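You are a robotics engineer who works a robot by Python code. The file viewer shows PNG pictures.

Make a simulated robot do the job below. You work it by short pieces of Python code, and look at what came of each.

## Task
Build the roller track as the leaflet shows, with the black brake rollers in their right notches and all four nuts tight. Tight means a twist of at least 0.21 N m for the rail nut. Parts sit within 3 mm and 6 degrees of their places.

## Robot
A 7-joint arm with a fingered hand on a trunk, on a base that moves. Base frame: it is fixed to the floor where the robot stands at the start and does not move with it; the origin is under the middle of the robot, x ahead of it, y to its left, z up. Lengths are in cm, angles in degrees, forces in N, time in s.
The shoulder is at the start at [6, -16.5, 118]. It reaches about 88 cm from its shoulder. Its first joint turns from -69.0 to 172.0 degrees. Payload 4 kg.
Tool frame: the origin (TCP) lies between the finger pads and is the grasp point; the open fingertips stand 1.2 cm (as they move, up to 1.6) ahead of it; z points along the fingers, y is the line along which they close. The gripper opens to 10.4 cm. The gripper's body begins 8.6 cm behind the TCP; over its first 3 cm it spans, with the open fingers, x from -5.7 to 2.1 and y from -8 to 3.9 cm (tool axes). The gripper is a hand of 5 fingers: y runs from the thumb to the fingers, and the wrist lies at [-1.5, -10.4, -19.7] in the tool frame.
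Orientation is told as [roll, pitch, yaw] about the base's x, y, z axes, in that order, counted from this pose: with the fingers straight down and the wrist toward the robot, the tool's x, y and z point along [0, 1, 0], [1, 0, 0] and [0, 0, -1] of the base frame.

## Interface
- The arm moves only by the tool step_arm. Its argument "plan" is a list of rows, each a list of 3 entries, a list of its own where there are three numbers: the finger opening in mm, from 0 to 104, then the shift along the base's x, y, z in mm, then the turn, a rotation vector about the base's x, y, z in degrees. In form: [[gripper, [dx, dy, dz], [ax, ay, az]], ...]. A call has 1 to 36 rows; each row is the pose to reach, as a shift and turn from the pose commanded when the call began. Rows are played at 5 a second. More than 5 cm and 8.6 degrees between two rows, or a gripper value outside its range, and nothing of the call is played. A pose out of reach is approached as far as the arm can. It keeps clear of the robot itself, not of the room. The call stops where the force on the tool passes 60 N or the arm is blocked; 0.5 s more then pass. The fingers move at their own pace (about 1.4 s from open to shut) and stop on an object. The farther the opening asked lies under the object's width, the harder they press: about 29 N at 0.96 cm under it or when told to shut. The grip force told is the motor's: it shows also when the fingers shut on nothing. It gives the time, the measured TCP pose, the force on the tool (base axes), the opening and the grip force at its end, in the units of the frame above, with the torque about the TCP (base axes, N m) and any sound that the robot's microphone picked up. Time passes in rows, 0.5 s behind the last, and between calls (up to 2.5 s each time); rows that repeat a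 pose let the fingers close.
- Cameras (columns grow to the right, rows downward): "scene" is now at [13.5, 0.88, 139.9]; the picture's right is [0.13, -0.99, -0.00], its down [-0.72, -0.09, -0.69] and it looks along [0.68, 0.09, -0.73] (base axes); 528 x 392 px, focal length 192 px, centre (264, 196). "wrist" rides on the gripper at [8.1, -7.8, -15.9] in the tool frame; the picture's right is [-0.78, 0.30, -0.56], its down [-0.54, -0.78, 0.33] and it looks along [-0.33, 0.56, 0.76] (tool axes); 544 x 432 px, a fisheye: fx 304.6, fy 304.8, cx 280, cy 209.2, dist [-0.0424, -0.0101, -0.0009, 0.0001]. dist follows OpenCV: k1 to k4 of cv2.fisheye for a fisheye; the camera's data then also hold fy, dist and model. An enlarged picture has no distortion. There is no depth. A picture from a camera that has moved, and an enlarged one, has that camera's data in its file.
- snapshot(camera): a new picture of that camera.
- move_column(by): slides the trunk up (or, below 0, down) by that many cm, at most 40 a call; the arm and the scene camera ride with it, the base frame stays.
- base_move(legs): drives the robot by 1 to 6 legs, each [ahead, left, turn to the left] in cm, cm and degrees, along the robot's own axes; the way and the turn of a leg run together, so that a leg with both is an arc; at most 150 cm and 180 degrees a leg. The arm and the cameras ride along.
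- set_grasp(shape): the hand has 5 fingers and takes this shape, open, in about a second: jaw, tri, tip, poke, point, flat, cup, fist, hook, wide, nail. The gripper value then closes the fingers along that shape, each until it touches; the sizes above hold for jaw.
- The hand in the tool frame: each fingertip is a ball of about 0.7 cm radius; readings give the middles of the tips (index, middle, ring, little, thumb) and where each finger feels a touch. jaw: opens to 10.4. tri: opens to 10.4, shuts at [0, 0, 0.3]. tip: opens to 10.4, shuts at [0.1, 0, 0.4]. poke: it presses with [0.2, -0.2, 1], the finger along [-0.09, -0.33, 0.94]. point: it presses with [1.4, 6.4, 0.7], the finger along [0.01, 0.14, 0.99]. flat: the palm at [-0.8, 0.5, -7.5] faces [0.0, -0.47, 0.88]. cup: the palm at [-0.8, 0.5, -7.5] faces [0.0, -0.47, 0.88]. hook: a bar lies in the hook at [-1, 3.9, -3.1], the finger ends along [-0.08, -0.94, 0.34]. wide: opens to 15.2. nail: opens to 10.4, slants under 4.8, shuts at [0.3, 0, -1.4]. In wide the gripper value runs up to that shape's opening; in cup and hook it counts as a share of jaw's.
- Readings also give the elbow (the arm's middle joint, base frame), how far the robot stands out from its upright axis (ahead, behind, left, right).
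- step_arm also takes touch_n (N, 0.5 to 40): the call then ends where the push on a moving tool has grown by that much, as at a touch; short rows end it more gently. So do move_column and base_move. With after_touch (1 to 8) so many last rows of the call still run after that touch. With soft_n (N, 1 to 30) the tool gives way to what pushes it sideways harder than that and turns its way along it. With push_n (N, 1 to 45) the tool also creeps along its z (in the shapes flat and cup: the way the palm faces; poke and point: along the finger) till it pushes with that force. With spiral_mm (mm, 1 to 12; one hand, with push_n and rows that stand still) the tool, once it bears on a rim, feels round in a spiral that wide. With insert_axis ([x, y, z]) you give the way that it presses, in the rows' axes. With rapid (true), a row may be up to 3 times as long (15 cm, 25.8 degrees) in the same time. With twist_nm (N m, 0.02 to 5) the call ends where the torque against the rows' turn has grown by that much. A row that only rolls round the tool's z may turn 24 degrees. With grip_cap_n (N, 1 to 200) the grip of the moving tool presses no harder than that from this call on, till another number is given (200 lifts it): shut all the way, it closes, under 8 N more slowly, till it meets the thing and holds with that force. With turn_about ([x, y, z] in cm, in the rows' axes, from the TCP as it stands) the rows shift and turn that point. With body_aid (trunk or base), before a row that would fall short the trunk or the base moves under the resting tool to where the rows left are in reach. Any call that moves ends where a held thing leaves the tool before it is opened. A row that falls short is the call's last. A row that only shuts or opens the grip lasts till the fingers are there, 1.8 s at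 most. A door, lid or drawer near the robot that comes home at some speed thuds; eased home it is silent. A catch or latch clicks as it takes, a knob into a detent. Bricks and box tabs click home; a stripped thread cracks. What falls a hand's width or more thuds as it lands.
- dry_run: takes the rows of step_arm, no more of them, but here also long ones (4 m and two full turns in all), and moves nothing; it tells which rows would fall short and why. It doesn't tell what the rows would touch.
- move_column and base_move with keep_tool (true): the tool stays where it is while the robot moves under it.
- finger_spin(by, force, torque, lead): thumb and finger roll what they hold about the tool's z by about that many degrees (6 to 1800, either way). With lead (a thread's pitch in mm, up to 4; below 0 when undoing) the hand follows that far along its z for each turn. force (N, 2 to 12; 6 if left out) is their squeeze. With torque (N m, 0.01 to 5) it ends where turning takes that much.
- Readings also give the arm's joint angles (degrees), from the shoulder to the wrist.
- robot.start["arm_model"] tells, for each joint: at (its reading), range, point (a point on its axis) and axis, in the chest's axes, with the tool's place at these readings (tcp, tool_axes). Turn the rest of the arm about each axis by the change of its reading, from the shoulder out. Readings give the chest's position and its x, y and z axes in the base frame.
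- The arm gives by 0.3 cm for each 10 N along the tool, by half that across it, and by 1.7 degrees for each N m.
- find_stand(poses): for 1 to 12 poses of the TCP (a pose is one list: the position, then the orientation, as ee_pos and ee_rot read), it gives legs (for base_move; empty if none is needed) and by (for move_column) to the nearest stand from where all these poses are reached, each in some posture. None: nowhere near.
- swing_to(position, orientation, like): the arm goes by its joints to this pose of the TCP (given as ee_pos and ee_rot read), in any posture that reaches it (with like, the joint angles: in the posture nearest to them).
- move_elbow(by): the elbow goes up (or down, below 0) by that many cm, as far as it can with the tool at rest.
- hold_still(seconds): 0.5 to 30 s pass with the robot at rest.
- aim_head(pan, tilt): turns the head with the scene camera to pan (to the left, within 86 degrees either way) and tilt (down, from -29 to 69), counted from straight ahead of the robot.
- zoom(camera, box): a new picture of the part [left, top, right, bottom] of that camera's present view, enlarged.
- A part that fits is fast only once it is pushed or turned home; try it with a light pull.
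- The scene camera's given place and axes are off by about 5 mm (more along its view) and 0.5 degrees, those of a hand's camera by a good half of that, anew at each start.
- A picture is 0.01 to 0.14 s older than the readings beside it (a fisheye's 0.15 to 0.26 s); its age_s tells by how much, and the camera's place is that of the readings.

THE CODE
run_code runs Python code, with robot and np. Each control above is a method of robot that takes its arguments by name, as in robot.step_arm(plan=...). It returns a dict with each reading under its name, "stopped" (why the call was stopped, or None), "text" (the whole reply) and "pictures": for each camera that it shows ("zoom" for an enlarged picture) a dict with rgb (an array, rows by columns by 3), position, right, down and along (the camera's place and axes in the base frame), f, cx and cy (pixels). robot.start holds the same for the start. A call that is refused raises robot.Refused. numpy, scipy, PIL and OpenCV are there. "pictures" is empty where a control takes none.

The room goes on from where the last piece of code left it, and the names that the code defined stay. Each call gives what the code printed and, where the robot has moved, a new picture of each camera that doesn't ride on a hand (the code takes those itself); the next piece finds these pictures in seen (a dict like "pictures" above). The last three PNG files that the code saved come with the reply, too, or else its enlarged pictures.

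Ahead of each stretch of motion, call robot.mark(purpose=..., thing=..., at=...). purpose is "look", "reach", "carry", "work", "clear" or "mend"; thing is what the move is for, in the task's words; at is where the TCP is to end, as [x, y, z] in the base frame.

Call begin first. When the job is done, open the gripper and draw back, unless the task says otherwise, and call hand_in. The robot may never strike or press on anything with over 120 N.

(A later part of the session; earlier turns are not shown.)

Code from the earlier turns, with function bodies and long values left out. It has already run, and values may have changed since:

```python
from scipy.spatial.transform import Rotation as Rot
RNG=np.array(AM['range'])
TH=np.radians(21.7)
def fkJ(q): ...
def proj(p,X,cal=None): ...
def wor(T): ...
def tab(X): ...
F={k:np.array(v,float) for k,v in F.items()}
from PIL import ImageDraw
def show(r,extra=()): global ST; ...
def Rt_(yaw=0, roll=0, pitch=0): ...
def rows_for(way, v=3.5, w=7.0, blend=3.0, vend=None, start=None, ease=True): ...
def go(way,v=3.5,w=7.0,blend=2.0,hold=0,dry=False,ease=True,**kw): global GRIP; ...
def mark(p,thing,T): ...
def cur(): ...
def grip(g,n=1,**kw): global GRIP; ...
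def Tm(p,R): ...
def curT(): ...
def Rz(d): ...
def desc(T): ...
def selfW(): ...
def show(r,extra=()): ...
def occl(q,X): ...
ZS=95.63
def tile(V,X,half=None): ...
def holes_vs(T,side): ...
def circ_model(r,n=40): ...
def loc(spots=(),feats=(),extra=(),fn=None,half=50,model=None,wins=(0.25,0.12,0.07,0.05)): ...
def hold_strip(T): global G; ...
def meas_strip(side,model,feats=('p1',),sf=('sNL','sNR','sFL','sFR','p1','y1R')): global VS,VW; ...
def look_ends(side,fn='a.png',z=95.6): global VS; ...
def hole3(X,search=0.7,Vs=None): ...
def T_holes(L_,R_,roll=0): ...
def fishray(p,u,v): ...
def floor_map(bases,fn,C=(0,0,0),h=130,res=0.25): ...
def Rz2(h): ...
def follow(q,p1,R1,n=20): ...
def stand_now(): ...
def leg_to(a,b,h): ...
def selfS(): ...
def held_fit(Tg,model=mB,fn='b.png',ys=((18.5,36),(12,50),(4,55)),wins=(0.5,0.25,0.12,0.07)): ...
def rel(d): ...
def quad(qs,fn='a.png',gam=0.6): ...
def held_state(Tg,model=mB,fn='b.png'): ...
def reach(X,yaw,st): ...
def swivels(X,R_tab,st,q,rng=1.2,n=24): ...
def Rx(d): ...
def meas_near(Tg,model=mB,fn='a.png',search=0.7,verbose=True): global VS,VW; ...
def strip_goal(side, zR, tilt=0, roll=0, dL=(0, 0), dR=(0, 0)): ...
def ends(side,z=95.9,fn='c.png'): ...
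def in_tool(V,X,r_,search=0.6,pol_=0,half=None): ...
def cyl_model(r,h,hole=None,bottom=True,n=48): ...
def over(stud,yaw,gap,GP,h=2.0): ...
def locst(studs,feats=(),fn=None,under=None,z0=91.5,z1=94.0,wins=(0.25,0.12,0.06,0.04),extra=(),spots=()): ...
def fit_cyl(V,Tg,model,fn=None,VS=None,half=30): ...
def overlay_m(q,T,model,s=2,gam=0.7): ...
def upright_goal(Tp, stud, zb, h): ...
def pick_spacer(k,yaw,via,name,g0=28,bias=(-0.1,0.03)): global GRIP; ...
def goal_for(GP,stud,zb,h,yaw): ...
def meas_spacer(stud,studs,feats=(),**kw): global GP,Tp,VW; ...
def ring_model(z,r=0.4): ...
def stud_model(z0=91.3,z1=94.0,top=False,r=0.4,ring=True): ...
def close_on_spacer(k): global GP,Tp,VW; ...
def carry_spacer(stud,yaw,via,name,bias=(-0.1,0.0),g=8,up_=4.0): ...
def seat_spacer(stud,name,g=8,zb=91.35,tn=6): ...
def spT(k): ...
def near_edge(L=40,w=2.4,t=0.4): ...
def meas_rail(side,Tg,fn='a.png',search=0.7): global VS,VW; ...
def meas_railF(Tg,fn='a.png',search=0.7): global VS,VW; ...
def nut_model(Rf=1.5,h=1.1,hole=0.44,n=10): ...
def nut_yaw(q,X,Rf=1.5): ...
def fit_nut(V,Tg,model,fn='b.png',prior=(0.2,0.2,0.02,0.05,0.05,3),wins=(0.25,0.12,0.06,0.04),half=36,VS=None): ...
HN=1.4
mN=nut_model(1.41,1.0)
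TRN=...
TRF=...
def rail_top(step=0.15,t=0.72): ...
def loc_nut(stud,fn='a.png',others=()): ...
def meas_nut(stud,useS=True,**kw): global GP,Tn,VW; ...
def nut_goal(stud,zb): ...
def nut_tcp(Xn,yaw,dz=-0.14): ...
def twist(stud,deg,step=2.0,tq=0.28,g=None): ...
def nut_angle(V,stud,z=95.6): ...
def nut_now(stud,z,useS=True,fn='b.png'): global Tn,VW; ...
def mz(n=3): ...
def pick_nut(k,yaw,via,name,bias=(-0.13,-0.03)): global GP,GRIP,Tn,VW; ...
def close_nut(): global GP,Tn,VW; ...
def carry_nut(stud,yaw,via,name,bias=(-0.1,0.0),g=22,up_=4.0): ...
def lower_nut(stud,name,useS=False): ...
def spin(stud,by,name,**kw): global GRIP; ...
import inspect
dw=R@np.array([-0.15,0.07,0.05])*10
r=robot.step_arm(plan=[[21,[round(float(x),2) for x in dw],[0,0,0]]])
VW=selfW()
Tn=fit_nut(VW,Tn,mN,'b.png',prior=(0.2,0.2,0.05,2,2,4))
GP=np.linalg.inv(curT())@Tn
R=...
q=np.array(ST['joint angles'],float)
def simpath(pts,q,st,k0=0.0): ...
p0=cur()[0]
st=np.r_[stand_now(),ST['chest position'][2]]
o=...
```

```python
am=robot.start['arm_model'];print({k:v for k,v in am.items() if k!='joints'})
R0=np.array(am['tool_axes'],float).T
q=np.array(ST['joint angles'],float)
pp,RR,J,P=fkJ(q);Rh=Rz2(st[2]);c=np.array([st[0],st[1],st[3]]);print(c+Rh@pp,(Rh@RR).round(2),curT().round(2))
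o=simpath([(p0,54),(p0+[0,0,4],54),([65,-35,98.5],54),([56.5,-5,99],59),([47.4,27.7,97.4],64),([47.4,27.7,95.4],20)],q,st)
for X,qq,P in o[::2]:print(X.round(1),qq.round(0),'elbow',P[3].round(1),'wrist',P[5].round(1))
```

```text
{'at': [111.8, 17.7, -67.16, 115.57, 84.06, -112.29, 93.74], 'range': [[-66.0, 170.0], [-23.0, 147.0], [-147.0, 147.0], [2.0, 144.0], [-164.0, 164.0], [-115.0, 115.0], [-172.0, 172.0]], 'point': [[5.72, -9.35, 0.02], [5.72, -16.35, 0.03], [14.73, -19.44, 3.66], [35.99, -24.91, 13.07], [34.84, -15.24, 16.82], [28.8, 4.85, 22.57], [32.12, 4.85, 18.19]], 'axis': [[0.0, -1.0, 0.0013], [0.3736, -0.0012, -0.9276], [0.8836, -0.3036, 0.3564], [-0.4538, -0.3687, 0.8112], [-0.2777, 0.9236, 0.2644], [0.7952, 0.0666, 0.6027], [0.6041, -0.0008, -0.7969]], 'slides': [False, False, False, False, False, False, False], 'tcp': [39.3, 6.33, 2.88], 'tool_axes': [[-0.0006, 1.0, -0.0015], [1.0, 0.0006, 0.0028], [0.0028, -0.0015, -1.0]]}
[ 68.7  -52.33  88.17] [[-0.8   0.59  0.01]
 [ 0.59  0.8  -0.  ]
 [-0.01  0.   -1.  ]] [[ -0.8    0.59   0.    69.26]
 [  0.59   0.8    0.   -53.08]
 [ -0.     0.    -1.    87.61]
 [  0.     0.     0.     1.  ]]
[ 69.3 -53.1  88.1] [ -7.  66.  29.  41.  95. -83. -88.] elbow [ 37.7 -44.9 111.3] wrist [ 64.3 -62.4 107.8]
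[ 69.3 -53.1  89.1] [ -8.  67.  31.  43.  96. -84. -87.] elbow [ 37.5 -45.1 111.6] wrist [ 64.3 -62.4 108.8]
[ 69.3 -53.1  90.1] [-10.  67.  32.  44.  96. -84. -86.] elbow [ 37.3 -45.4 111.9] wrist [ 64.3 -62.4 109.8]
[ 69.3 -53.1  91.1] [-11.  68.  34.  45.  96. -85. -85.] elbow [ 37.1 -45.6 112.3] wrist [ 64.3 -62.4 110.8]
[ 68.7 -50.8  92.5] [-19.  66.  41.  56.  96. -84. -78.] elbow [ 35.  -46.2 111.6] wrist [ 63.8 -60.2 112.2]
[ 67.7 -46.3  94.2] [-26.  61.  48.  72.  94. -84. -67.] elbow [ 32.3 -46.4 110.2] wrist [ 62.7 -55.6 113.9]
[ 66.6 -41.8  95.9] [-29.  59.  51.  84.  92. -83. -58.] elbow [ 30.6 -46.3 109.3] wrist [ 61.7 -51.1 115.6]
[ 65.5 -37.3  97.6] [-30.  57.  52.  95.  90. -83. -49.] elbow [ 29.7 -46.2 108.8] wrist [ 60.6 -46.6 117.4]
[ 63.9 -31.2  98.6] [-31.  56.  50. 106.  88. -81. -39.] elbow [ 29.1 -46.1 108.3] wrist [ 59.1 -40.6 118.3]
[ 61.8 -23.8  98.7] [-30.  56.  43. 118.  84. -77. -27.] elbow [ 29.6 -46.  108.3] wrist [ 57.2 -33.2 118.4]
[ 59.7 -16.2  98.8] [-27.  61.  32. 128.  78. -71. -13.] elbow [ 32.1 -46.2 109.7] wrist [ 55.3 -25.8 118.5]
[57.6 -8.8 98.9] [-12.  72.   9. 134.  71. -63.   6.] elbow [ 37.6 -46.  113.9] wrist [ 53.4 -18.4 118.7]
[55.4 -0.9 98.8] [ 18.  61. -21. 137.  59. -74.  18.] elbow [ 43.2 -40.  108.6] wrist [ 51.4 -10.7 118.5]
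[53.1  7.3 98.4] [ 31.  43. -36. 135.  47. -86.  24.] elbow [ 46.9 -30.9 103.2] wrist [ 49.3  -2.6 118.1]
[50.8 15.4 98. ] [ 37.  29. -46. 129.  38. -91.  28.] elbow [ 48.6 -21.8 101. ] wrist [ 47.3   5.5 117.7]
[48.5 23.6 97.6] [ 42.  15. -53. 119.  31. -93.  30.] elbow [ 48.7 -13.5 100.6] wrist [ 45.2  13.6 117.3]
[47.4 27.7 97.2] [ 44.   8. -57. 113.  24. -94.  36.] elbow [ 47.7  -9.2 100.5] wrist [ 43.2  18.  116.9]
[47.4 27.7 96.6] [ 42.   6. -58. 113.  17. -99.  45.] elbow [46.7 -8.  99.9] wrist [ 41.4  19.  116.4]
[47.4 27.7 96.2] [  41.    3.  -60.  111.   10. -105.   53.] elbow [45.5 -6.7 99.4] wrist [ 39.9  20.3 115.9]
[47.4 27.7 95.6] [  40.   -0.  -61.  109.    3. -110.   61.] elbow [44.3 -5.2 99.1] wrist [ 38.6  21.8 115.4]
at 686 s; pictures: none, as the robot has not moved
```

```python
pe=np.r_[F['sNL'][:2],ZS+0.55+1.2]
rows=rows_for([(p0+[0,0,4],None,21,2.0),(np.array([65,-35,98.5]),Rt_(54),21),(np.array([56.5,-5,99]),Rt_(59),21),(pe,Rt_(64),21)],4.5,8,2.0,ease=True)
d=robot.dry_run(plan=rows);print({k:v for k,v in d.items() if k!='pictures'})
o=simpath([(p0,54),(p0+[0,0,4],54),([65,-35,98.5],54)],q,st);q1=o[-1][1]
Rtab=lambda y:Rot.from_euler('z',-TH).as_matrix()@Rt_(y)
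sw=swivels([65,-35,98.5],Rtab(54),st,q1,rng=3.5,n=35)
for m,qq,P in sw[::3]:
    o=simpath([([65,-35,98.5],54),([56.5,-5,99],59),([47.4,27.7,97.4],64),([47.4,27.7,95.4],20)],qq.copy(),st)
    print(round(m),qq.round(0),'elbow',P[3].round(1),'-> min elbow z',round(min(x[2][3][2] for x in o),1),'margin',round(min(np.min(np.minimum(x[1]-RNG[:,0],RNG[:,1]-x[1])) for x in o)),'end',o[15][1].round(0),o[15][2][3].round(0))
```

```text
{'stopped': None, 'text': 'every row is in reach\nfingertips at the last pose, as now bent (base frame): [[34.0, 45.4, 96.9], [34.6, 42.8, 102.0], [36.3, 42.4, 102.8], [37.5, 42.2, 103.5], [33.7, 41.1, 97.0]]', 'every row is in reach': '', 'fingertips at the last pose, as now bent (base frame)': [[34.0, 45.4, 96.9], [34.6, 42.8, 102.0], [36.3, 42.4, 102.8], [37.5, 42.2, 103.5], [33.7, 41.1, 97.0]]}
32 [-31.  57.  52.  99.  90. -83. -44.] elbow [ 29.5 -46.2 108.7] -> min elbow z 98.9 margin 2 end [ 44.   9. -56. 113.  29. -92.  31.] [ 48. -10. 101.]
23 [-19.  51.  50.  99.  83. -92. -45.] elbow [ 30.9 -43.6 104.9] -> min elbow z 97.2 margin 3 end [ 39.   5. -51. 113.  24. -95.  25.] [45. -9. 99.]
14 [  -9.   45.   51.   99.   75. -101.  -47.] elbow [ 32.9 -40.3 101.6] -> min elbow z 95.1 margin 4 end [ 33.  -0. -44. 113.  18. -98.  16.] [42. -7. 96.]
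5 [   1.   40.   52.   99.   66. -110.  -50.] elbow [ 35.4 -36.6  99.2] -> min elbow z 92.8 margin 4 end [  26.   -8.  -38.  113.   10. -100.    6.] [37. -4. 95.]
-3 [  10.   35.   55.   99.   57. -118.  -55.] elbow [ 38.2 -32.7  97.8] -> min elbow z 91.7 margin -6 end [  21.  -16.  -32.  113.    2. -101.   -4.] [32. -2. 95.]
-10 [  18.   30.   58.   99.   46. -125.  -62.] elbow [ 41.  -29.   97.4] -> min elbow z 92.1 margin -14 end [  15.  -25.  -26.  113.   -7. -101.  -15.] [27.  1. 95.]
-15 [  25.   26.   61.   99.   35. -130.  -69.] elbow [ 43.7 -25.7  97.9] -> min elbow z 93.5 margin -20 end [ 11. -34. -21. 113. -16. -99. -26.] [23.  4. 97.]
-19 [  32.   23.   65.   99.   24. -134.  -78.] elbow [ 46.2 -22.9  98.9] -> min elbow z 95.4 margin -26 end [  6. -45. -16. 113. -24. -95. -37.] [ 18.   8. 101.]
-21 [  39.   20.   69.   99.   12. -136.  -87.] elbow [ 48.4 -20.4 100.4] -> min elbow z 97.6 margin -38 end [  1. -58.  -9. 113. -33. -88. -50.] [ 15.  11. 107.]
-22 [  45.   18.   72.   99.   -1. -137.  -97.] elbow [ 50.4 -18.2 102.3] -> min elbow z 100.0 margin -60 end [ -1. -79.   4. 113. -44. -73. -68.] [ 12.  15. 118.]
-21 [  51.   17.   76.   99.  -13. -136. -106.] elbow [ 52.2 -16.4 104.6] -> min elbow z 102.8 margin -77 end [ 24. -88.  35. 113. -48. -67. -74.] [ 13.  16. 123.]
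-19 [  58.   15.   80.   99.  -25. -134. -115.] elbow [ 53.9 -14.8 107.4] -> min elbow z 106.0 margin -74 end [ 43. -88.  55. 113. -48. -66. -75.] [ 13.  16. 123.]
31 [-35.  58.  52.  99.  92. -80. -44.] elbow [ 29.2 -46.9 110. ] -> min elbow z 99.1 margin 2 end [ 45.   9. -57. 113.  29. -92.  31.] [ 48. -10. 101.]
19 [-47.  63.  56.  99.  98. -72. -45.] elbow [ 28.6 -48.5 113.9] -> min elbow z 113.9 margin -32 end [-76. 167.  63. 113.  53. -48.  80.] [ 57.  -8. 132.]
6 [-60.  66.  62.  99. 104. -65. -47.] elbow [ 28.4 -49.5 117.4] -> min elbow z 117.5 margin -30 end [-82. 165.  69. 113.  52. -53.  75.] [ 57.  -9. 128.]
-7 [-73.  68.  69.  99. 110. -59. -49.] elbow [ 28.6 -49.9 120.5] -> min elbow z 120.7 margin -29 end [-89. 162.  76. 113.  50. -59.  70.] [ 58. -10. 125.]
-20 [-86.  70.  77.  99. 115. -55. -51.] elbow [ 28.9 -50.1 123.2] -> min elbow z 116.8 margin -37 end [-97. 161.  84. 113.  48. -65.  64.] [ 58. -11. 120.]
-33 [-99.  70.  85.  99. 121. -50. -54.] elbow [ 29.4 -50.  125.7] -> min elbow z 112.2 margin -45 end [-106.  161.   93.  113.   45.  -72.   57.] [ 57. -12. 116.]
-46 [-112.   71.   94.   99.  127.  -47.  -57.] elbow [ 30.  -49.7 128. ] -> min elbow z 107.6 margin -57 end [-115.  162.  102.  113.   41.  -78.   50.] [ 55. -12. 111.]
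-59 [-125.   70.  102.   99.  133.  -43.  -61.] elbow [ 30.8 -49.3 130.3] -> min elbow z 103.1 margin -76 end [-125.  165.  113.  113.   36.  -85.   42.] [ 53. -11. 106.]
-71 [-137.   69.  109.   99.  141.  -40.  -67.] elbow [ 31.7 -48.6 132.5] -> min elbow z 129.4 margin -193 end [-253.   11.  240.  113.   53.  -46.   83.] [ 56.  -7. 133.]
-82 [-148.   67.  115.   99.  150.  -37.  -73.] elbow [ 32.7 -47.7 134.6] -> min elbow z 135.6 margin -157 end [-223.  -22.  208.  113.  182.   16.   -8.] [ 39.   5. 146.]
-92 [-158.   65.  120.   99.  160.  -35.  -80.] elbow [ 34.  -46.6 136.7] -> min elbow z 137.7 margin -160 end [-226.  -16.  211.  113.  199.   17.  -30.] [ 42.   3. 146.]
-101 [-167.   62.  124.   99.  171.  -34.  -89.] elbow [ 35.3 -45.3 138.5] -> min elbow z 139.5 margin -163 end [-229.  -11.  215.  113.  212.   20.  -48.] [ 45.   2. 145.]
at 686 s; pictures: scene
```

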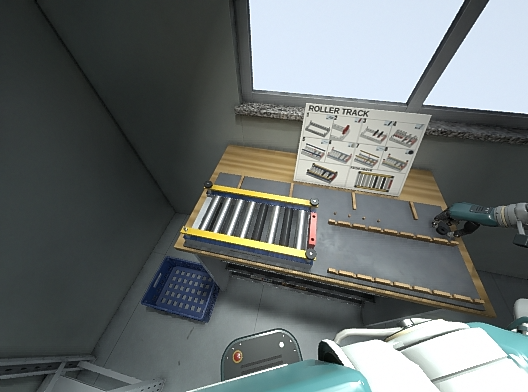

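```python
for up in (11,14):
    st2=st+[0,0,0,up]
    o=simpath([(p0+[0,0,up],54),([62,-25,99.5],55),([54,2,99],60),([47.4,27.7,97.4],64),([47.4,27.7,95.4],20)],q,st2)
    print(up)
    for X,qq,P in o[1::3]+o[-1:]:print(X.round(1),qq.round(0),'elbow',P[3].round(1),'wrist',P[5].round(1))
```

```text
11
[ 67.4 -46.1  98.8] [-23.  58.  40.  67.  93. -78. -73.] elbow [ 32.1 -45.4 119.2] wrist [ 62.5 -55.4 118.5]
[ 64.7 -35.5  99.2] [-30.  51.  41.  93.  87. -73. -55.] elbow [ 27.9 -44.8 116.9] wrist [ 59.9 -44.9 118.9]
[ 62.  -25.   99.5] [-30.  49.  33. 111.  77. -68. -37.] elbow [ 26.9 -44.2 115.8] wrist [ 57.2 -34.4 119.2]
[ 59.  -14.9  99.3] [-24.  49.  18. 123.  64. -65. -20.] elbow [ 28.7 -42.9 114.4] wrist [ 54.5 -24.4 119. ]
[56.  -4.8 99.1] [ -9.  44.  -3. 129.  48. -70.  -5.] elbow [ 32.4 -38.6 110.8] wrist [ 51.9 -14.5 118.8]
[53.2  5.2 98.8] [  4.  32. -21. 129.  33. -78.   3.] elbow [ 35.1 -30.6 106.3] wrist [ 49.3  -4.6 118.5]
[50.7 14.8 98.2] [ 12.  19. -34. 122.  21. -83.   7.] elbow [ 36.2 -21.7 103.8] wrist [ 47.1   4.9 117.9]
[48.2 24.5 97.6] [ 18.   6. -43. 110.  13. -82.   9.] elbow [ 36.4 -13.2 103.6] wrist [ 44.9  14.5 117.3]
[47.4 27.7 96.9] [ 18.  -1. -45. 105.   0. -83.  19.] elbow [ 34.2  -9.6 103.4] wrist [ 42.3  18.5 116.6]
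[47.4 27.7 96.2] [ 15.  -6. -46. 103. -14. -86.  33.] elbow [ 31.4  -7.9 103.1] wrist [ 39.9  20.3 115.9]
[47.4 27.7 95.4] [ 13. -11. -46.  99. -27. -90.  46.] elbow [ 29.   -5.7 103.3] wrist [ 38.1  22.7 115.1]
[47.4 27.7 95.4] [ 13. -11. -46.  99. -27. -90.  46.] elbow [ 29.   -5.7 103.3] wrist [ 38.1  22.7 115.1]
14
[ 67.4 -46.1 101.1] [-22.  58.  39.  67.  93. -78. -74.] elbow [ 32.2 -45.2 121.9] wrist [ 62.5 -55.4 120.8]
[ 64.7 -35.5 100.3] [-29.  50.  38.  91.  86. -71. -57.] elbow [ 27.8 -44.4 119.4] wrist [ 59.9 -44.9 120. ]
[ 62.  -25.   99.5] [-29.  47.  29. 108.  76. -65. -40.] elbow [ 26.5 -43.4 117.7] wrist [ 57.2 -34.4 119.2]
[ 59.  -14.9  99.3] [-23.  45.  15. 120.  62. -64. -24.] elbow [ 27.7 -41.7 115.8] wrist [ 54.5 -24.4 119. ]
[56.  -4.8 99.1] [-12.  39.  -2. 126.  46. -69. -10.] elbow [ 30.2 -37.1 111.9] wrist [ 51.9 -14.5 118.8]
[53.2  5.2 98.8] [ -1.  28. -19. 125.  30. -76.  -3.] elbow [ 32.2 -29.5 107.9] wrist [ 49.3  -4.6 118.5]
[50.7 14.8 98.2] [  7.  15. -31. 119.  18. -79.   1.] elbow [ 33.1 -21.2 105.7] wrist [ 47.1   4.9 117.9]
[48.2 24.5 97.6] [ 13.   3. -39. 107.   9. -78.   4.] elbow [ 33.2 -13.  105.6] wrist [ 44.9  14.5 117.3]
[47.4 27.7 96.9] [ 12.  -4. -41. 102.  -3. -78.  14.] elbow [ 30.9  -9.4 105.6] wrist [ 42.3  18.5 116.6]
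[47.4 27.7 96.2] [  9.  -9. -41. 100. -18. -80.  28.] elbow [ 27.8  -7.6 105.6] wrist [ 39.9  20.3 115.9]
[47.4 27.7 95.4] [  7. -14. -41.  95. -32. -83.  42.] elbow [ 25.3  -5.3 106.1] wrist [ 38.1  22.7 115.1]
[47.4 27.7 95.4] [  7. -14. -41.  95. -32. -83.  42.] elbow [ 25.3  -5.3 106.1] wrist [ 38.1  22.7 115.1]
at 686 s; pictures: none, as the robot has not moved
```

```python
Rn=Rt_(64);pe=np.r_[F['sNL'][:2]+[0.05,0.05],ZS+0.6]-tab(Rn@(GP@[0,0,-HN,1])[:3])
mark('carry','last rail nut to the near left stud',pe)
r=robot.move_column(by=11);show(r,('fingertips','elbow'))
if r['stopped'] is None and r['opening']>1.8:
    dd=np.array([0.25,-0.97,0])
    r=go([(np.array([62,-25,99.2]),Rt_(56),21),(np.array([54,2,99]),Rt_(60),21),(pe+2.5*dd+[0,0,1.0],Rn,21),(pe,Rn,21,1.5)],v=3.6,w=8,blend=2,hold=2)
    print('elbow',tab(np.array(r['elbow'])))
    meas_nut('sNL',useS=False)
```

```text
| stopped: None | tab [ 69.37 -53.13  98.42] rot [-0.1 -0.2 53.6] F [-0.39 -0.17 -0.1 ] M [ 0.02 -0.03  0.02] open 2.32 grip 8.4 q [-13.0, 64.6, 33.4, 47.4, 96.2, -81.4, -85.2]
    fingertips: [[0.05, 1.91, 0.36], [-0.83, -0.2, -5.88], [-2.48, -0.5, -6.54], [-3.77, -0.55, -7.01], [-0.03, -1.97, 0.23]]
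    touch: [[-0.06, 1.43, 0.41], -, -, -, [0.06, -1.36, 0.35]]
    elbow: [50.83, -28.94, 121.48]
    by camera [ 69.37 -53.06  98.46] [-0.17 -0.06 53.68]
| stopped: None | tab [47.47 27.83 97.79] rot [-0.2  0.  64. ] F [-0.06  0.13  0.2 ] M [-0.01 -0.05  0.03] open 2.39 grip 5.3 q [27.5, 6.3, -53.0, 105.3, 14.8, -80.4, 19.9]
    mean force: [0.19, 0.21, -0.11]
    touch: [[-0.05, 1.37, 0.41], -, -, -, [0.12, -1.41, 0.31]]
    joints allow a turn about the tool's z of: [50.0, -200.0]
    by camera [47.54 27.88 97.75] [-0.01 -0.06 64.08]
elbow [ 40.85 -11.85 105.38]
edgefit x [ 0.2   0.08  0.03  0.02  0.01 -0.01] sd [0.03 0.02 0.06 0.11 0.12 0.08] inl 226 / 236
hand shift [-0.2  -0.08 -0.03] rot [-0.05 -0.12 -0.03] tcp [47.31 27.78 97.74]
edgefit x [ 0.01  0.06  0.01 -0.78  0.5  -4.02] sd [0.05 0.02 0.07 1.6  1.23 2.14] inl 99 / 106
[47.19 27.73 97.79 -0.76  1.44 24.19] top in tool [ 0.08 -0.1  -0.05] bottom vs stud [-0.25  0.    0.76]
at 695 s; pictures: scene, a.png, b.png
```

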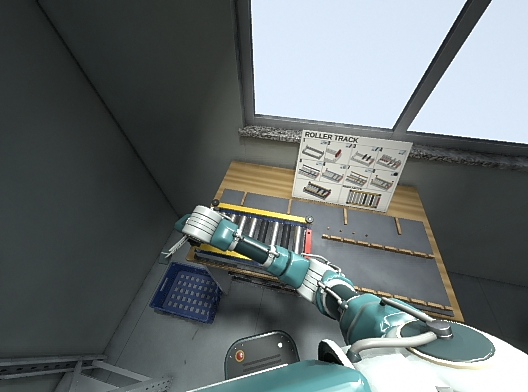

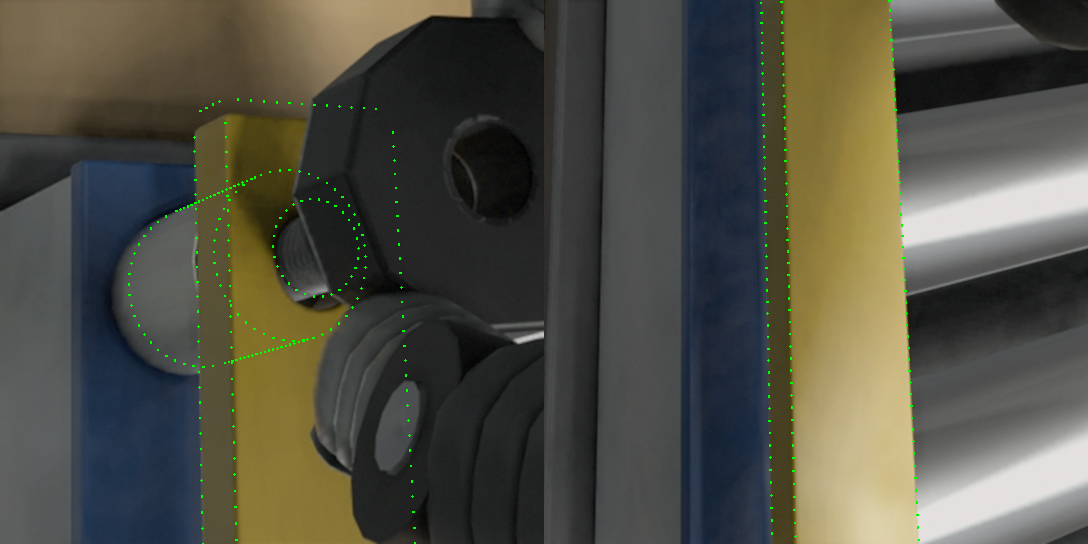

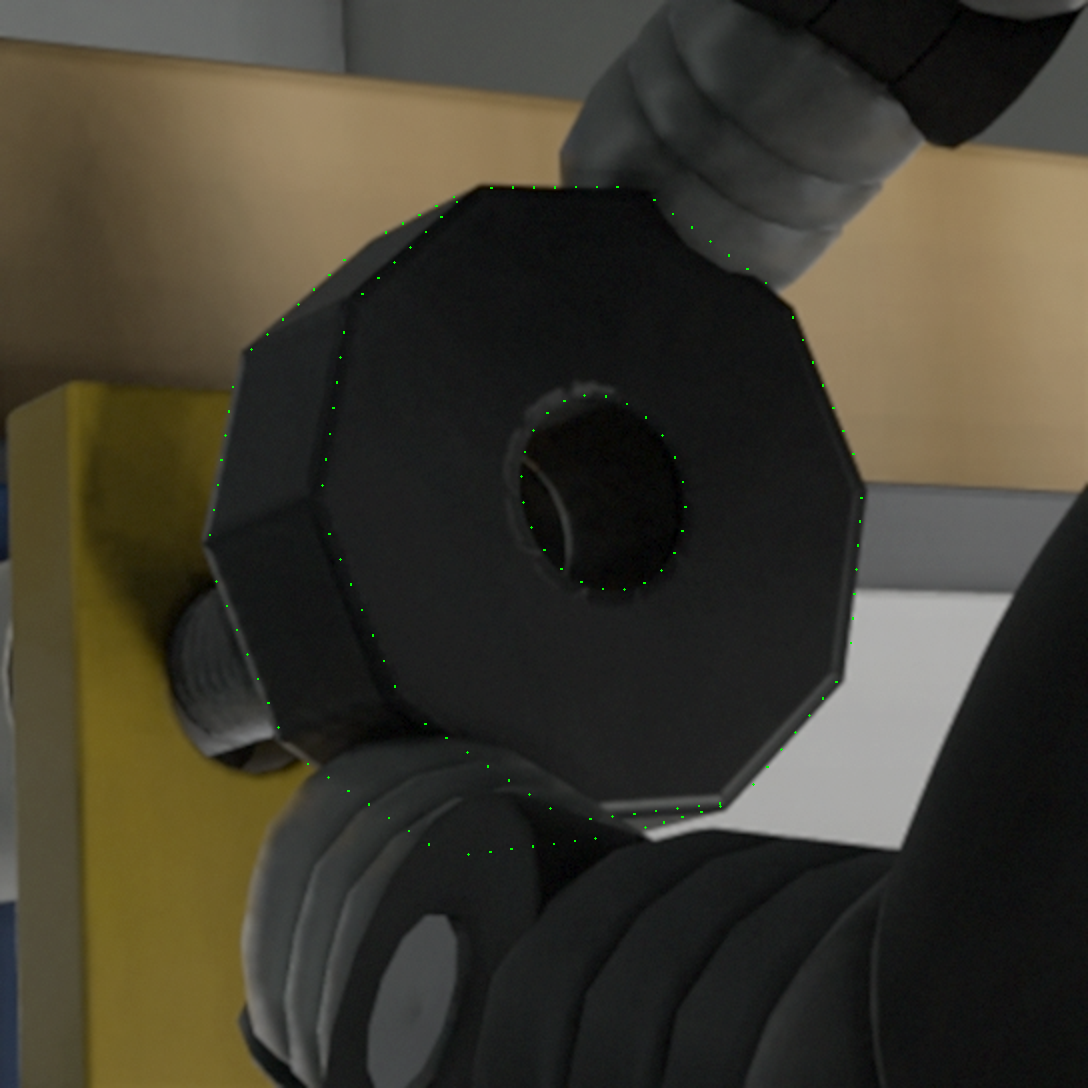

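```python
print(desc(TRN),desc(TRF))
X=F['sNL']-[0,0,1.6];q_=tile(VW,X,22)
overlay_m(q_,Tm(F['sNL'],np.eye(3)),stud_model(93.3,95.6,False),'a.png') if False else None
```

```text
[47.59  9.14 94.18 -0.02  1.08  0.8 ] [65.59  9.36 94.17 -0.01  0.32  0.58]
at 695 s; pictures: 1868_zoom.png
```

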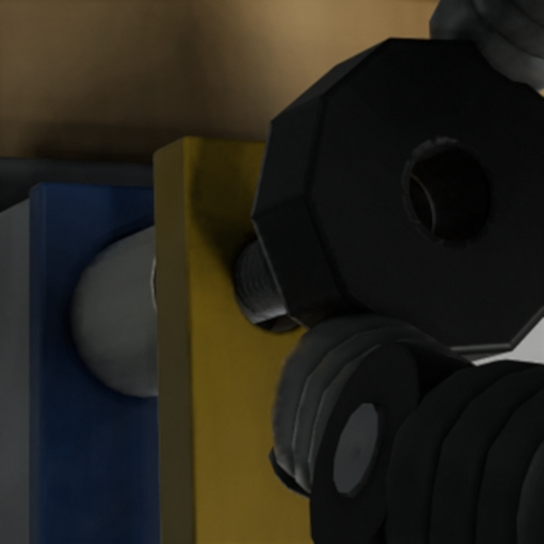

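```python
q_=tile(VW,F['sNL']-[0,0,1.5],14)
I=overlay_m(q_,Tm(F['sNL'],np.eye(3)),stud_model(93.8,95.6,False,ring=False),s=2,gam=0.55)
d=ImageDraw.Draw(I)
for z in (94.17,):
    for r_,col in ((0.4,(255,0,0)),):
        t=np.linspace(0,6.28,40);P=np.c_[F['sNL'][0]+r_*np.cos(t),F['sNL'][1]+r_*np.sin(t),np.full(40,z)]
        for u,v in proj(q_,wor(P))*2:d.ellipse([u-1,v-1,u+1,v+1],fill=col)
for k,(dv,col) in enumerate((([0.5,0,0],(255,255,0)),([0,0.5,0],(0,255,255)))):
    P=np.array([np.r_[F['sNL'][:2],94.17],np.r_[F['sNL'][:2],94.17]+dv]);uv=proj(q_,wor(P))*2;d.line([*uv[0],*uv[1]],fill=col);print(uv)
I.save('a.png')
```

```text
[[550.9  538.62]
 [635.43 541.62]]
[[550.9  538.62]
 [548.1  442.28]]
at 695 s; pictures: a.png
```

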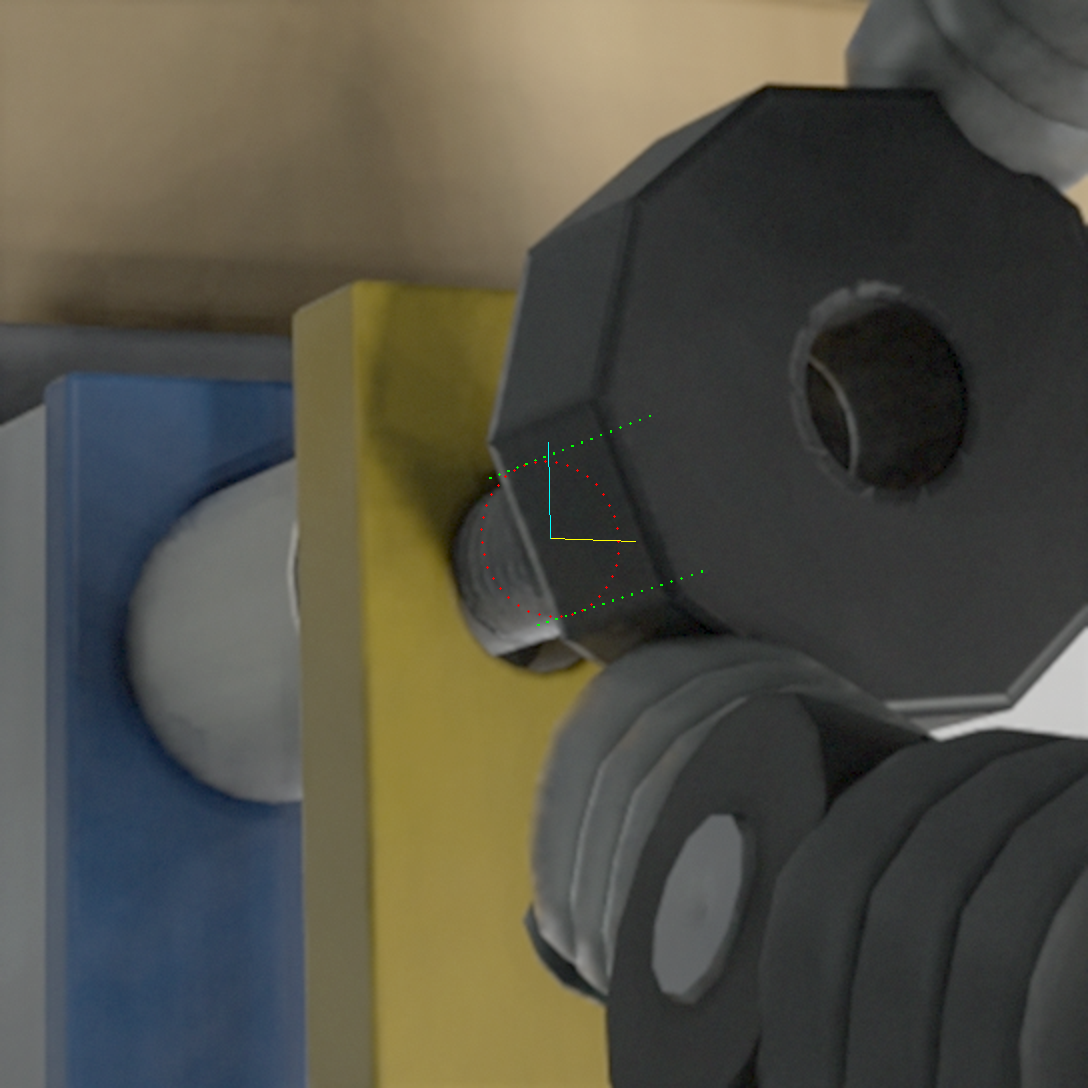

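```python
off=np.array([-0.11,-0.12,0])
pa=nut_goal('sNL',ZS+0.25)+off;pb=nut_goal('sNL',ZS-1.0)+off
mark('work','last rail nut onto the near left stud',pb)
r=go([(pa,None,21,0.25),(pb,None,21,0.18)],blend=1.0,touch_n=4.5)
print('elbow',tab(np.array(r['elbow'])))
meas_nut('sNL',useS=False)
```

```text
| stopped: stopped in row 8: the force on the tool changed by as much as was asked; the commanded pose now lies on the row's line, as far along as the tool got | tab [47.63 27.69 96.86] rot [-0.2  0.  64. ] F [ 0.07 -0.35 -0.7 ] M [ 0.02  0.   -0.02] open 2.14 grip 6.6 q [26.9, 6.7, -53.0, 104.4, 14.7, -79.0, 19.6]
    touch: [[-0.04, 1.39, 0.43], -, -, -, [0.08, -1.38, 0.35]]
    joints allow a turn about the tool's z of: [50.0, -200.0]
    stopped in row 8: the force on the tool changed by as much as was asked; the commanded pose now lies on the row's line, as far along as the tool got
    by camera [47.76 27.8  96.88] [-0.02 -0.13 63.99]
elbow [ 40.65 -12.15 105.62]
edgefit x [ 0.21  0.07  0.01  0.05  0.02 -0.06] sd [0.03 0.02 0.06 0.11 0.12 0.09] inl 223 / 229
hand shift [-0.21 -0.08 -0.01] rot [-0.11 -0.12  0.07] tcp [47.49 27.67 96.86]
edgefit x [ 0.01 -0.01  0.04  1.58  3.56 -2.38] sd [0.05 0.01 0.07 1.37 1.04 2.04] inl 95 / 103
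[47.39 27.61 96.95  0.69  4.97 21.81] top in tool [ 0.06 -0.09 -0.1 ] bottom vs stud [-0.15 -0.11 -0.07]
at 697 s; pictures: scene, a.png, b.png
```

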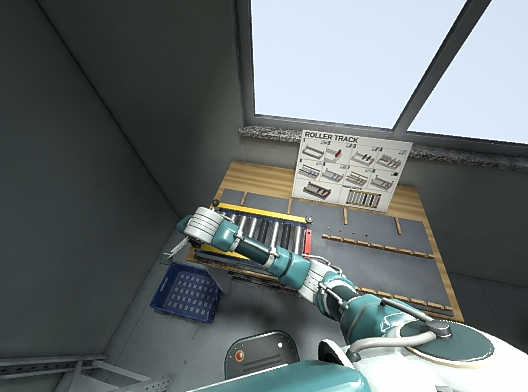

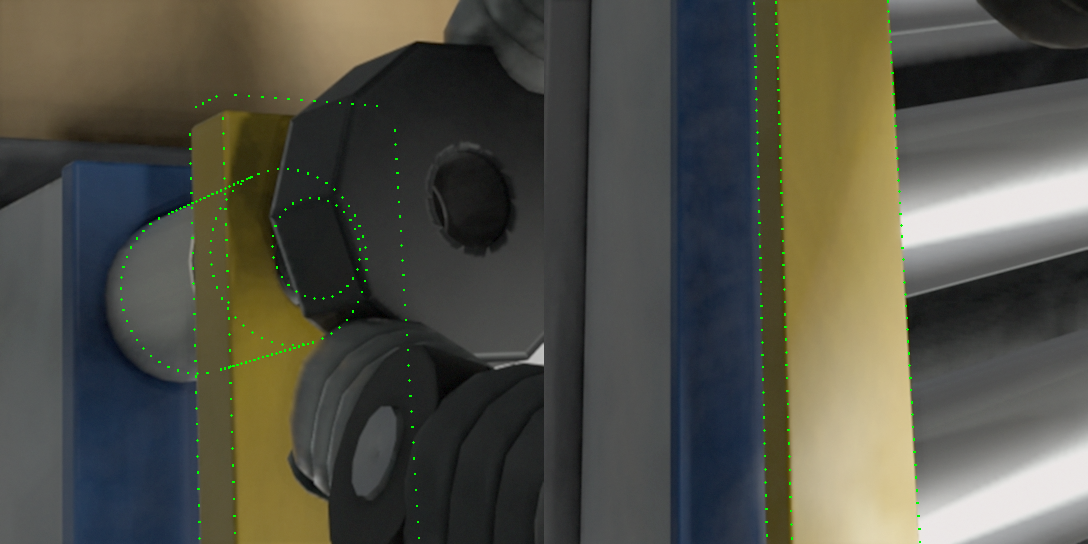

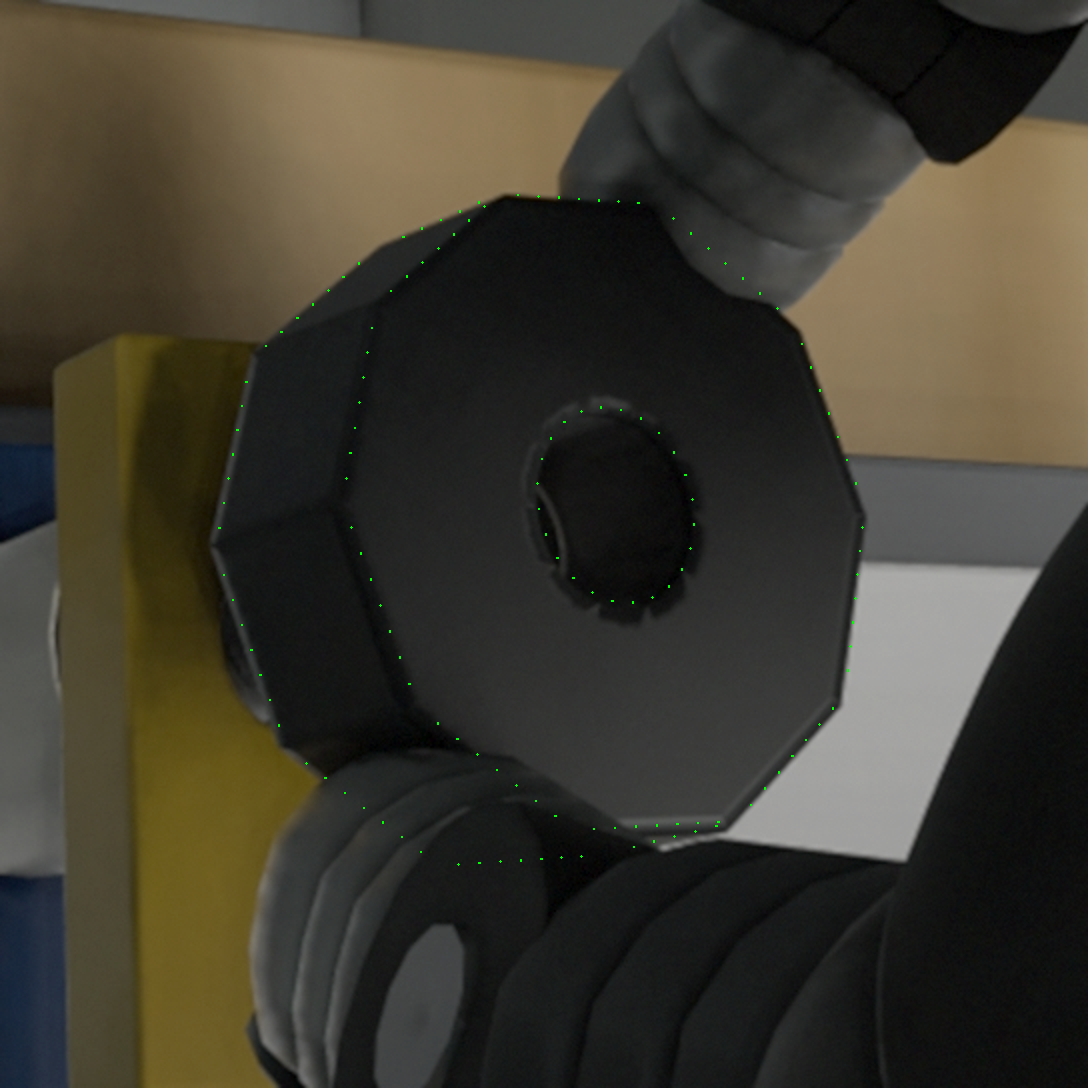

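```python
p=cur()[0];pa=p+[-0.14,-0.035,0.0];pb=pa+[0,0,-0.9]
mark('work','last rail nut onto the near left stud',pb)
r=go([(pa,None,21,0.1),(pb,None,21,0.15)],blend=0.5,touch_n=4.5)
meas_nut('sNL',useS=False)
```

```text
| stopped: None | tab [47.59 27.64 96.12] rot [-0.2 -0.1 64. ] F [0.52 0.22 1.3 ] M [ 0.03  0.02 -0.02] open 2.3 grip 5.2 q [26.1, 7.0, -53.4, 104.0, 14.1, -77.7, 19.6]
    touch: [[0.02, 1.36, 0.39], -, -, -, [0.07, -1.35, 0.37]]
    joints allow a turn about the tool's z of: [50.0, -200.0]
    by camera [47.52 27.78 96.07] [-0.13 -0.2  64.04]
edgefit x [ 0.2   0.09  0.05  0.02  0.02 -0.03] sd [0.03 0.02 0.06 0.11 0.12 0.09] inl 217 / 230
hand shift [-0.2  -0.1  -0.05] rot [-0.07 -0.06  0.01] tcp [47.36 27.62 96.05]
edgefit x [-0.04  0.02  0.03 -1.45 -4.52 -1.2 ] sd [0.05 0.01 0.07 1.33 1.34 1.95] inl 96 / 107
[47.22 27.56 96.18 -0.77  0.35 20.6 ] top in tool [ 0.1  -0.11 -0.13] bottom vs stud [-0.2  -0.15 -0.85]
at 699 s; pictures: scene, a.png, b.png
```

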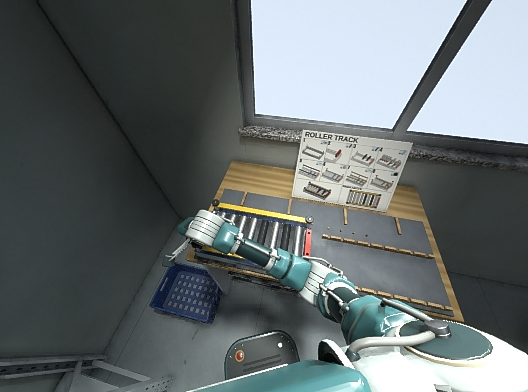

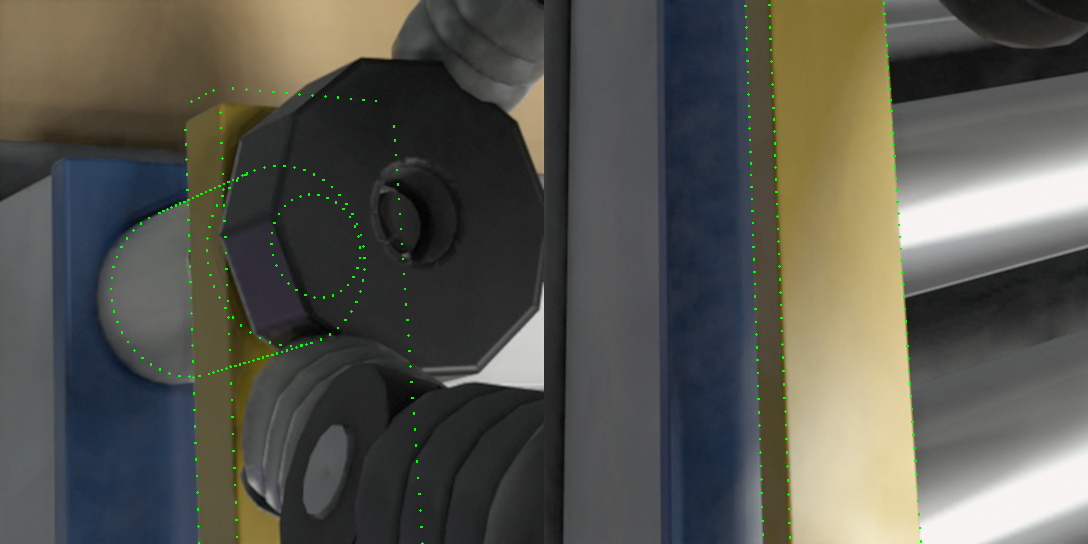

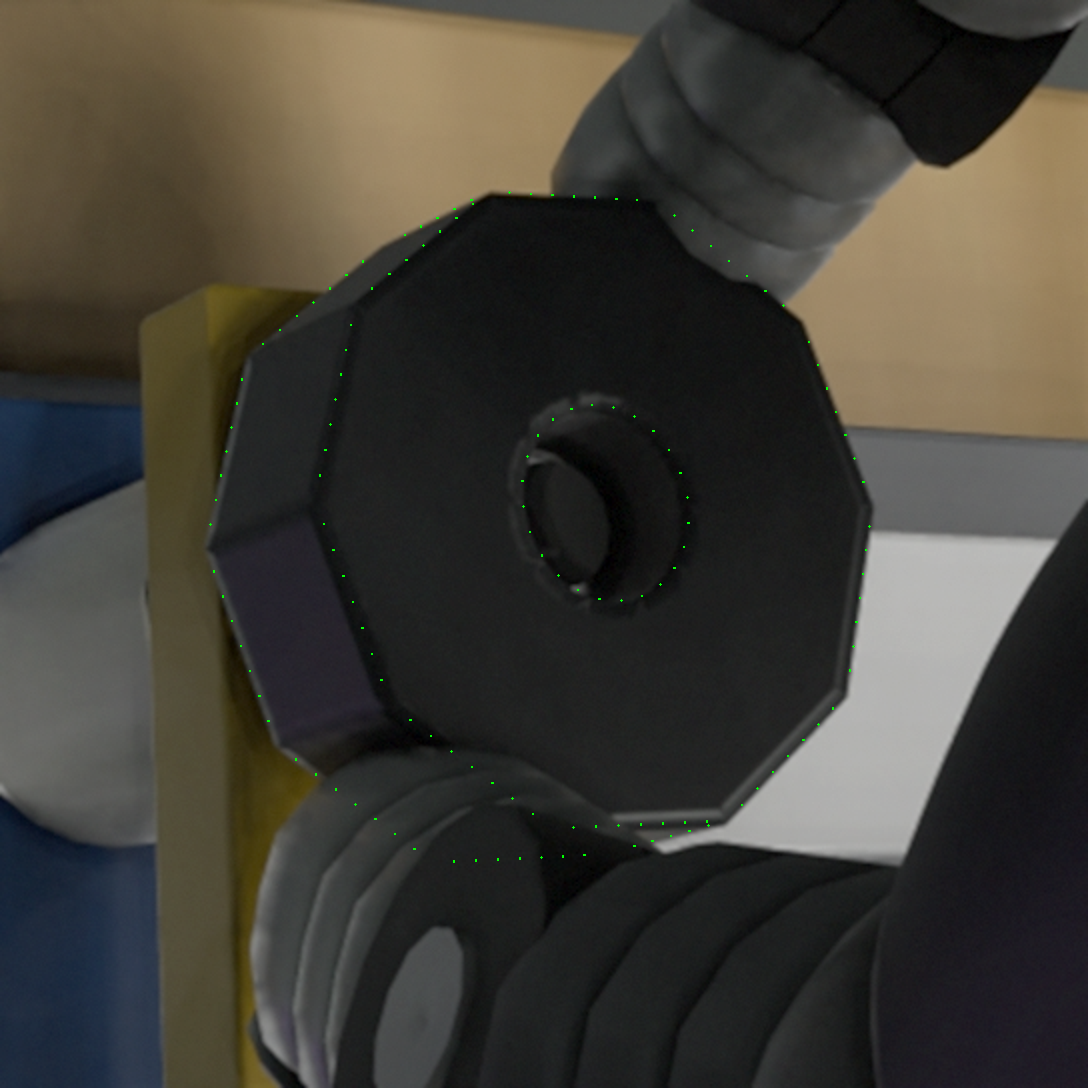

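```python
mark('work','spin the last rail nut down',cur()[0]-[0,0,0.5])
r=robot.finger_spin(by=1060,force=6,lead=1.7);show(r,('fingertips',))
if r['stopped'] is None:
    r=robot.finger_spin(by=200,force=6);show(r,('fingertips',))
GRIP=r['opening']*10
VW=loc_nut('sNL',fn=None);Fs=F['sNL'].copy();F['sNL']=Fs+[-0.18,-0.15,0]
y,_=nut_angle(VW,'sNL',95.58);Tn=fit_nut(VW,Tm(np.r_[F['sNL'][:2],95.58],Rz(y)),mN,'b.png',prior=(0.07,0.07,0.1,1,1,4),wins=(0.1,0.06,0.04));F['sNL']=Fs
print(y,desc(Tn),'in tool',(np.linalg.inv(curT())@Tn)[:3,3]);print('elbow',tab(np.array(r['elbow'])))
```

```text
| stopped: None | tab [47.57 27.71 95.42] rot [-0.2  0.  64. ] F [-0.8  -0.65  0.6 ] M [ 0.01  0.01 -0.01] open 3.08 grip 0.0 q [25.8, 7.1, -53.5, 103.3, 13.9, -76.9, 19.6]
    fingertips: [[0.73, 2.2, 0.45], [-0.88, -0.28, -5.07], [-2.52, -0.61, -5.86], [-3.57, -0.66, -6.51], [-0.63, -2.28, 0.35]]
    fingers rolled: 1057.0
    strokes: 25
    by camera [47.6  27.68 95.36] [-0.07 -0.02 63.86]
| stopped: it turns too hard, or the strokes slip, at about 0.23 N m | tab [47.44 27.72 95.42] rot [ 0.1  0.  64.1] F [-0.24 -0.33  0.3 ] M [-0.04  0.01  0.  ] open 2.82 grip 0.1 q [25.8, 7.1, -53.5, 103.4, 14.0, -76.8, 19.5]
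    mean force: [-0.02, -0.6, 0.26]
    fingertips: [[-0.03, 2.28, 0.43], [-0.86, -0.28, -5.13], [-2.52, -0.61, -5.86], [-3.58, -0.71, -6.37], [0.08, -2.39, 0.37]]
    fingers rolled: 100.0
    strokes: 3
    stopped: it turns too hard, or the strokes slip, at about 0.23 N m
    by camera [47.43 27.79 95.48] [ 0.17 -0.06 64.1 ]
edgefit x [ 0.11  0.05 -0.    0.02  0.02 -0.01] sd [0.04 0.03 0.06 0.11 0.12 0.09] inl 191 / 204
hand shift [-0.11 -0.05  0.  ] rot [-0.04 -0.06  0.02] tcp [47.32 27.71 95.45]
edgefit x [ 0.04  0.09  0.05  0.08 -0.38 -0.67] sd [0.04 0.01 0.06 0.85 0.82 1.94] inl 107 / 128
26.0 [47.23 27.64 95.63  0.08 -0.38 25.33] in tool [ 0.05 -0.1  -0.18]
elbow [ 40.42 -12.5  105.22]
at 758 s; pictures: scene, b.png
```

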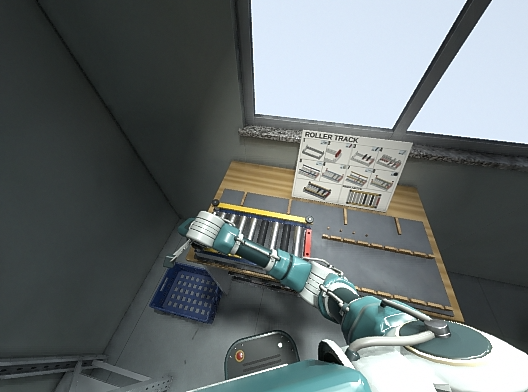

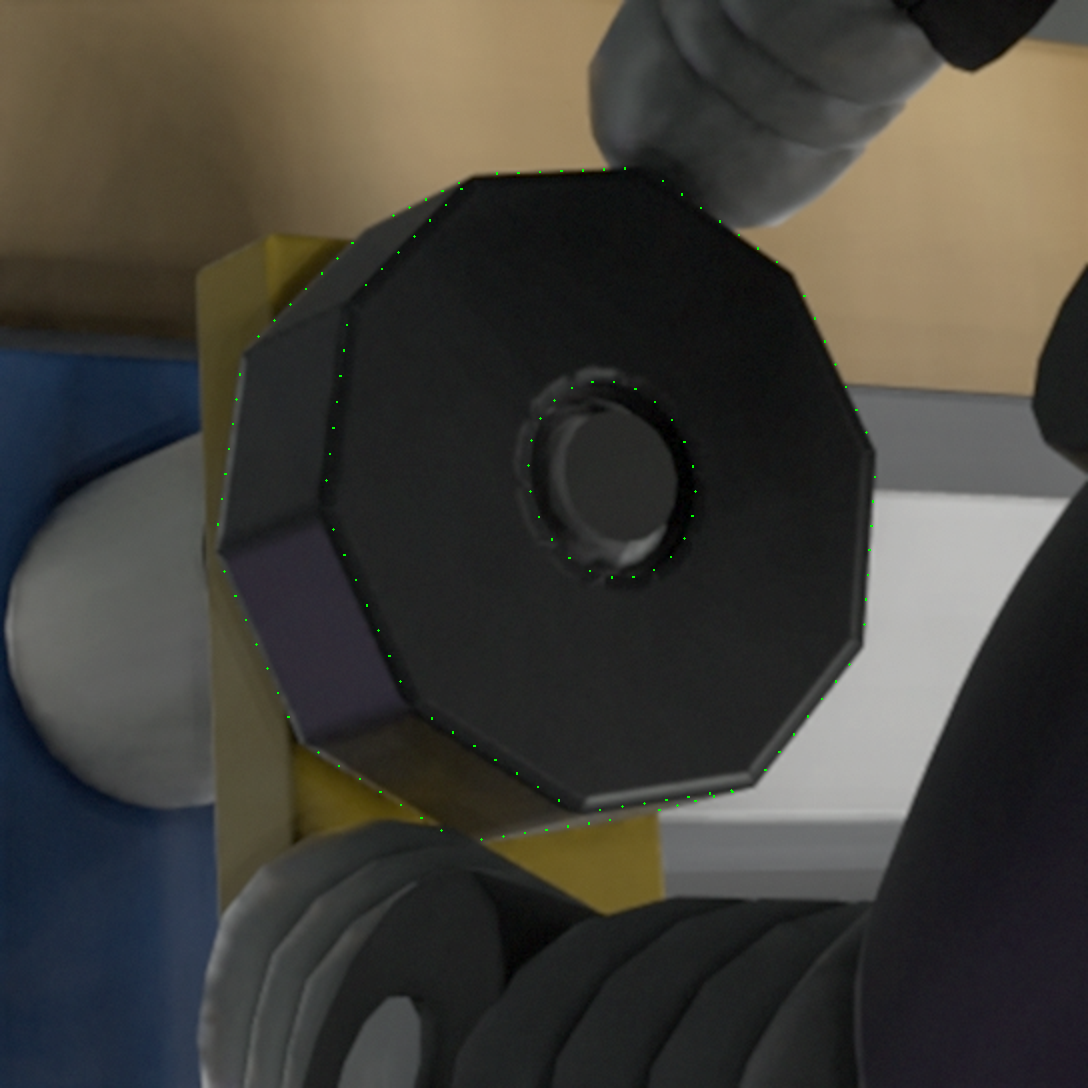

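```python
mark('work','tighten the rail nut on the near left stud',cur()[0])
grip(15,2)
ab=wor(np.r_[Tn[:2,3]-cur()[0][:2],0]);print(ab)
rows=[[15,[0,0,0],[0,0,-2.0*(i+1)]] for i in range(22)]
print(robot.dry_run(plan=rows)['text'][:80])
r=robot.step_arm(plan=rows,twist_nm=0.29,turn_about=[round(float(x),2) for x in ab]);show(r,('fingertips',))
mz(2);print('elbow',tab(np.array(ST['elbow'])))
```

```text
| stopped: None | tab [47.46 27.67 95.39] rot [ 0.2  0.1 63.9] F [-0.04 -1.17  0.2 ] M [-0.01 -0.01 -0.11] open 2.08 grip 23.2 q [25.7, 7.1, -53.5, 103.4, 13.8, -76.8, 19.7]
    mean force: [0.15, -0.43, 0.16]
    fingertips: [[0.04, 1.81, 0.39], [-0.86, -0.35, -5.38], [-2.41, -0.69, -6.05], [-3.62, -0.73, -6.71], [0.26, -1.88, 0.32]]
    touch: [[0.1, 1.48, 0.36], -, -, -, [-0.09, -1.39, 0.31]]
    joints allow a turn about the tool's z of: [50.0, -200.0]
    by camera [47.38 27.62 95.55] [ 0.04 -0.01 63.94]
[-0.17 -0.08  0.  ]
every row is in reach
fingertips at the last pose, as now bent (base frame): [[3
| stopped: stopped in row 16: the torque grew by the amount asked; the commanded pose is now the measured one | tab [47.61 27.68 95.52] rot [ 0.2  0.1 36.5] F [ 0.48 -0.95  1.1 ] M [0.01 0.01 0.3 ] open 2.19 grip 18.4 q [20.3, -1.0, -52.8, 102.4, -8.8, -87.5, 41.3]
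    fingertips: [[-0.02, 1.69, 0.47], [-0.86, -0.18, -5.87], [-2.57, -0.42, -6.65], [-3.66, -0.5, -7.08], [0.07, -1.91, 0.35]]
    touch: [[0.06, 1.44, 0.37], -, -, -, [0.08, -1.37, 0.27]]
    joints allow a turn about the tool's z of: [20.0, -230.0]
    stopped in row 16: the torque grew by the amount asked; the commanded pose is now the measured one
    by camera [47.49 27.63 95.48] [ 0.22  0.17 36.51]
| stopped: None | tab [47.61 27.68 95.52] rot [ 0.2  0.1 36.5] F [ 0.61 -0.35  0.  ] M [ 0.05 -0.02  0.28] open 2.17 grip 19.8 q [20.3, -1.0, -52.8, 102.3, -8.8, -87.6, 41.3]
    mean force: [1.39, -0.61, -0.12]
    fingertips: [[-0.02, 1.69, 0.47], [-0.86, -0.18, -5.87], [-2.57, -0.42, -6.65], [-3.66, -0.5, -7.08], [0.07, -1.91, 0.35]]
    touch: [[-0.02, 1.34, 0.35], -, -, -, [0.12, -1.34, 0.32]]
    by camera [47.48 27.62 95.48] [ 0.21  0.19 36.48]
Mz [0.3, 0.29, 0.28] 0.29
elbow [ 35.69  -9.17 103.65]
at 765 s; pictures: scene
```

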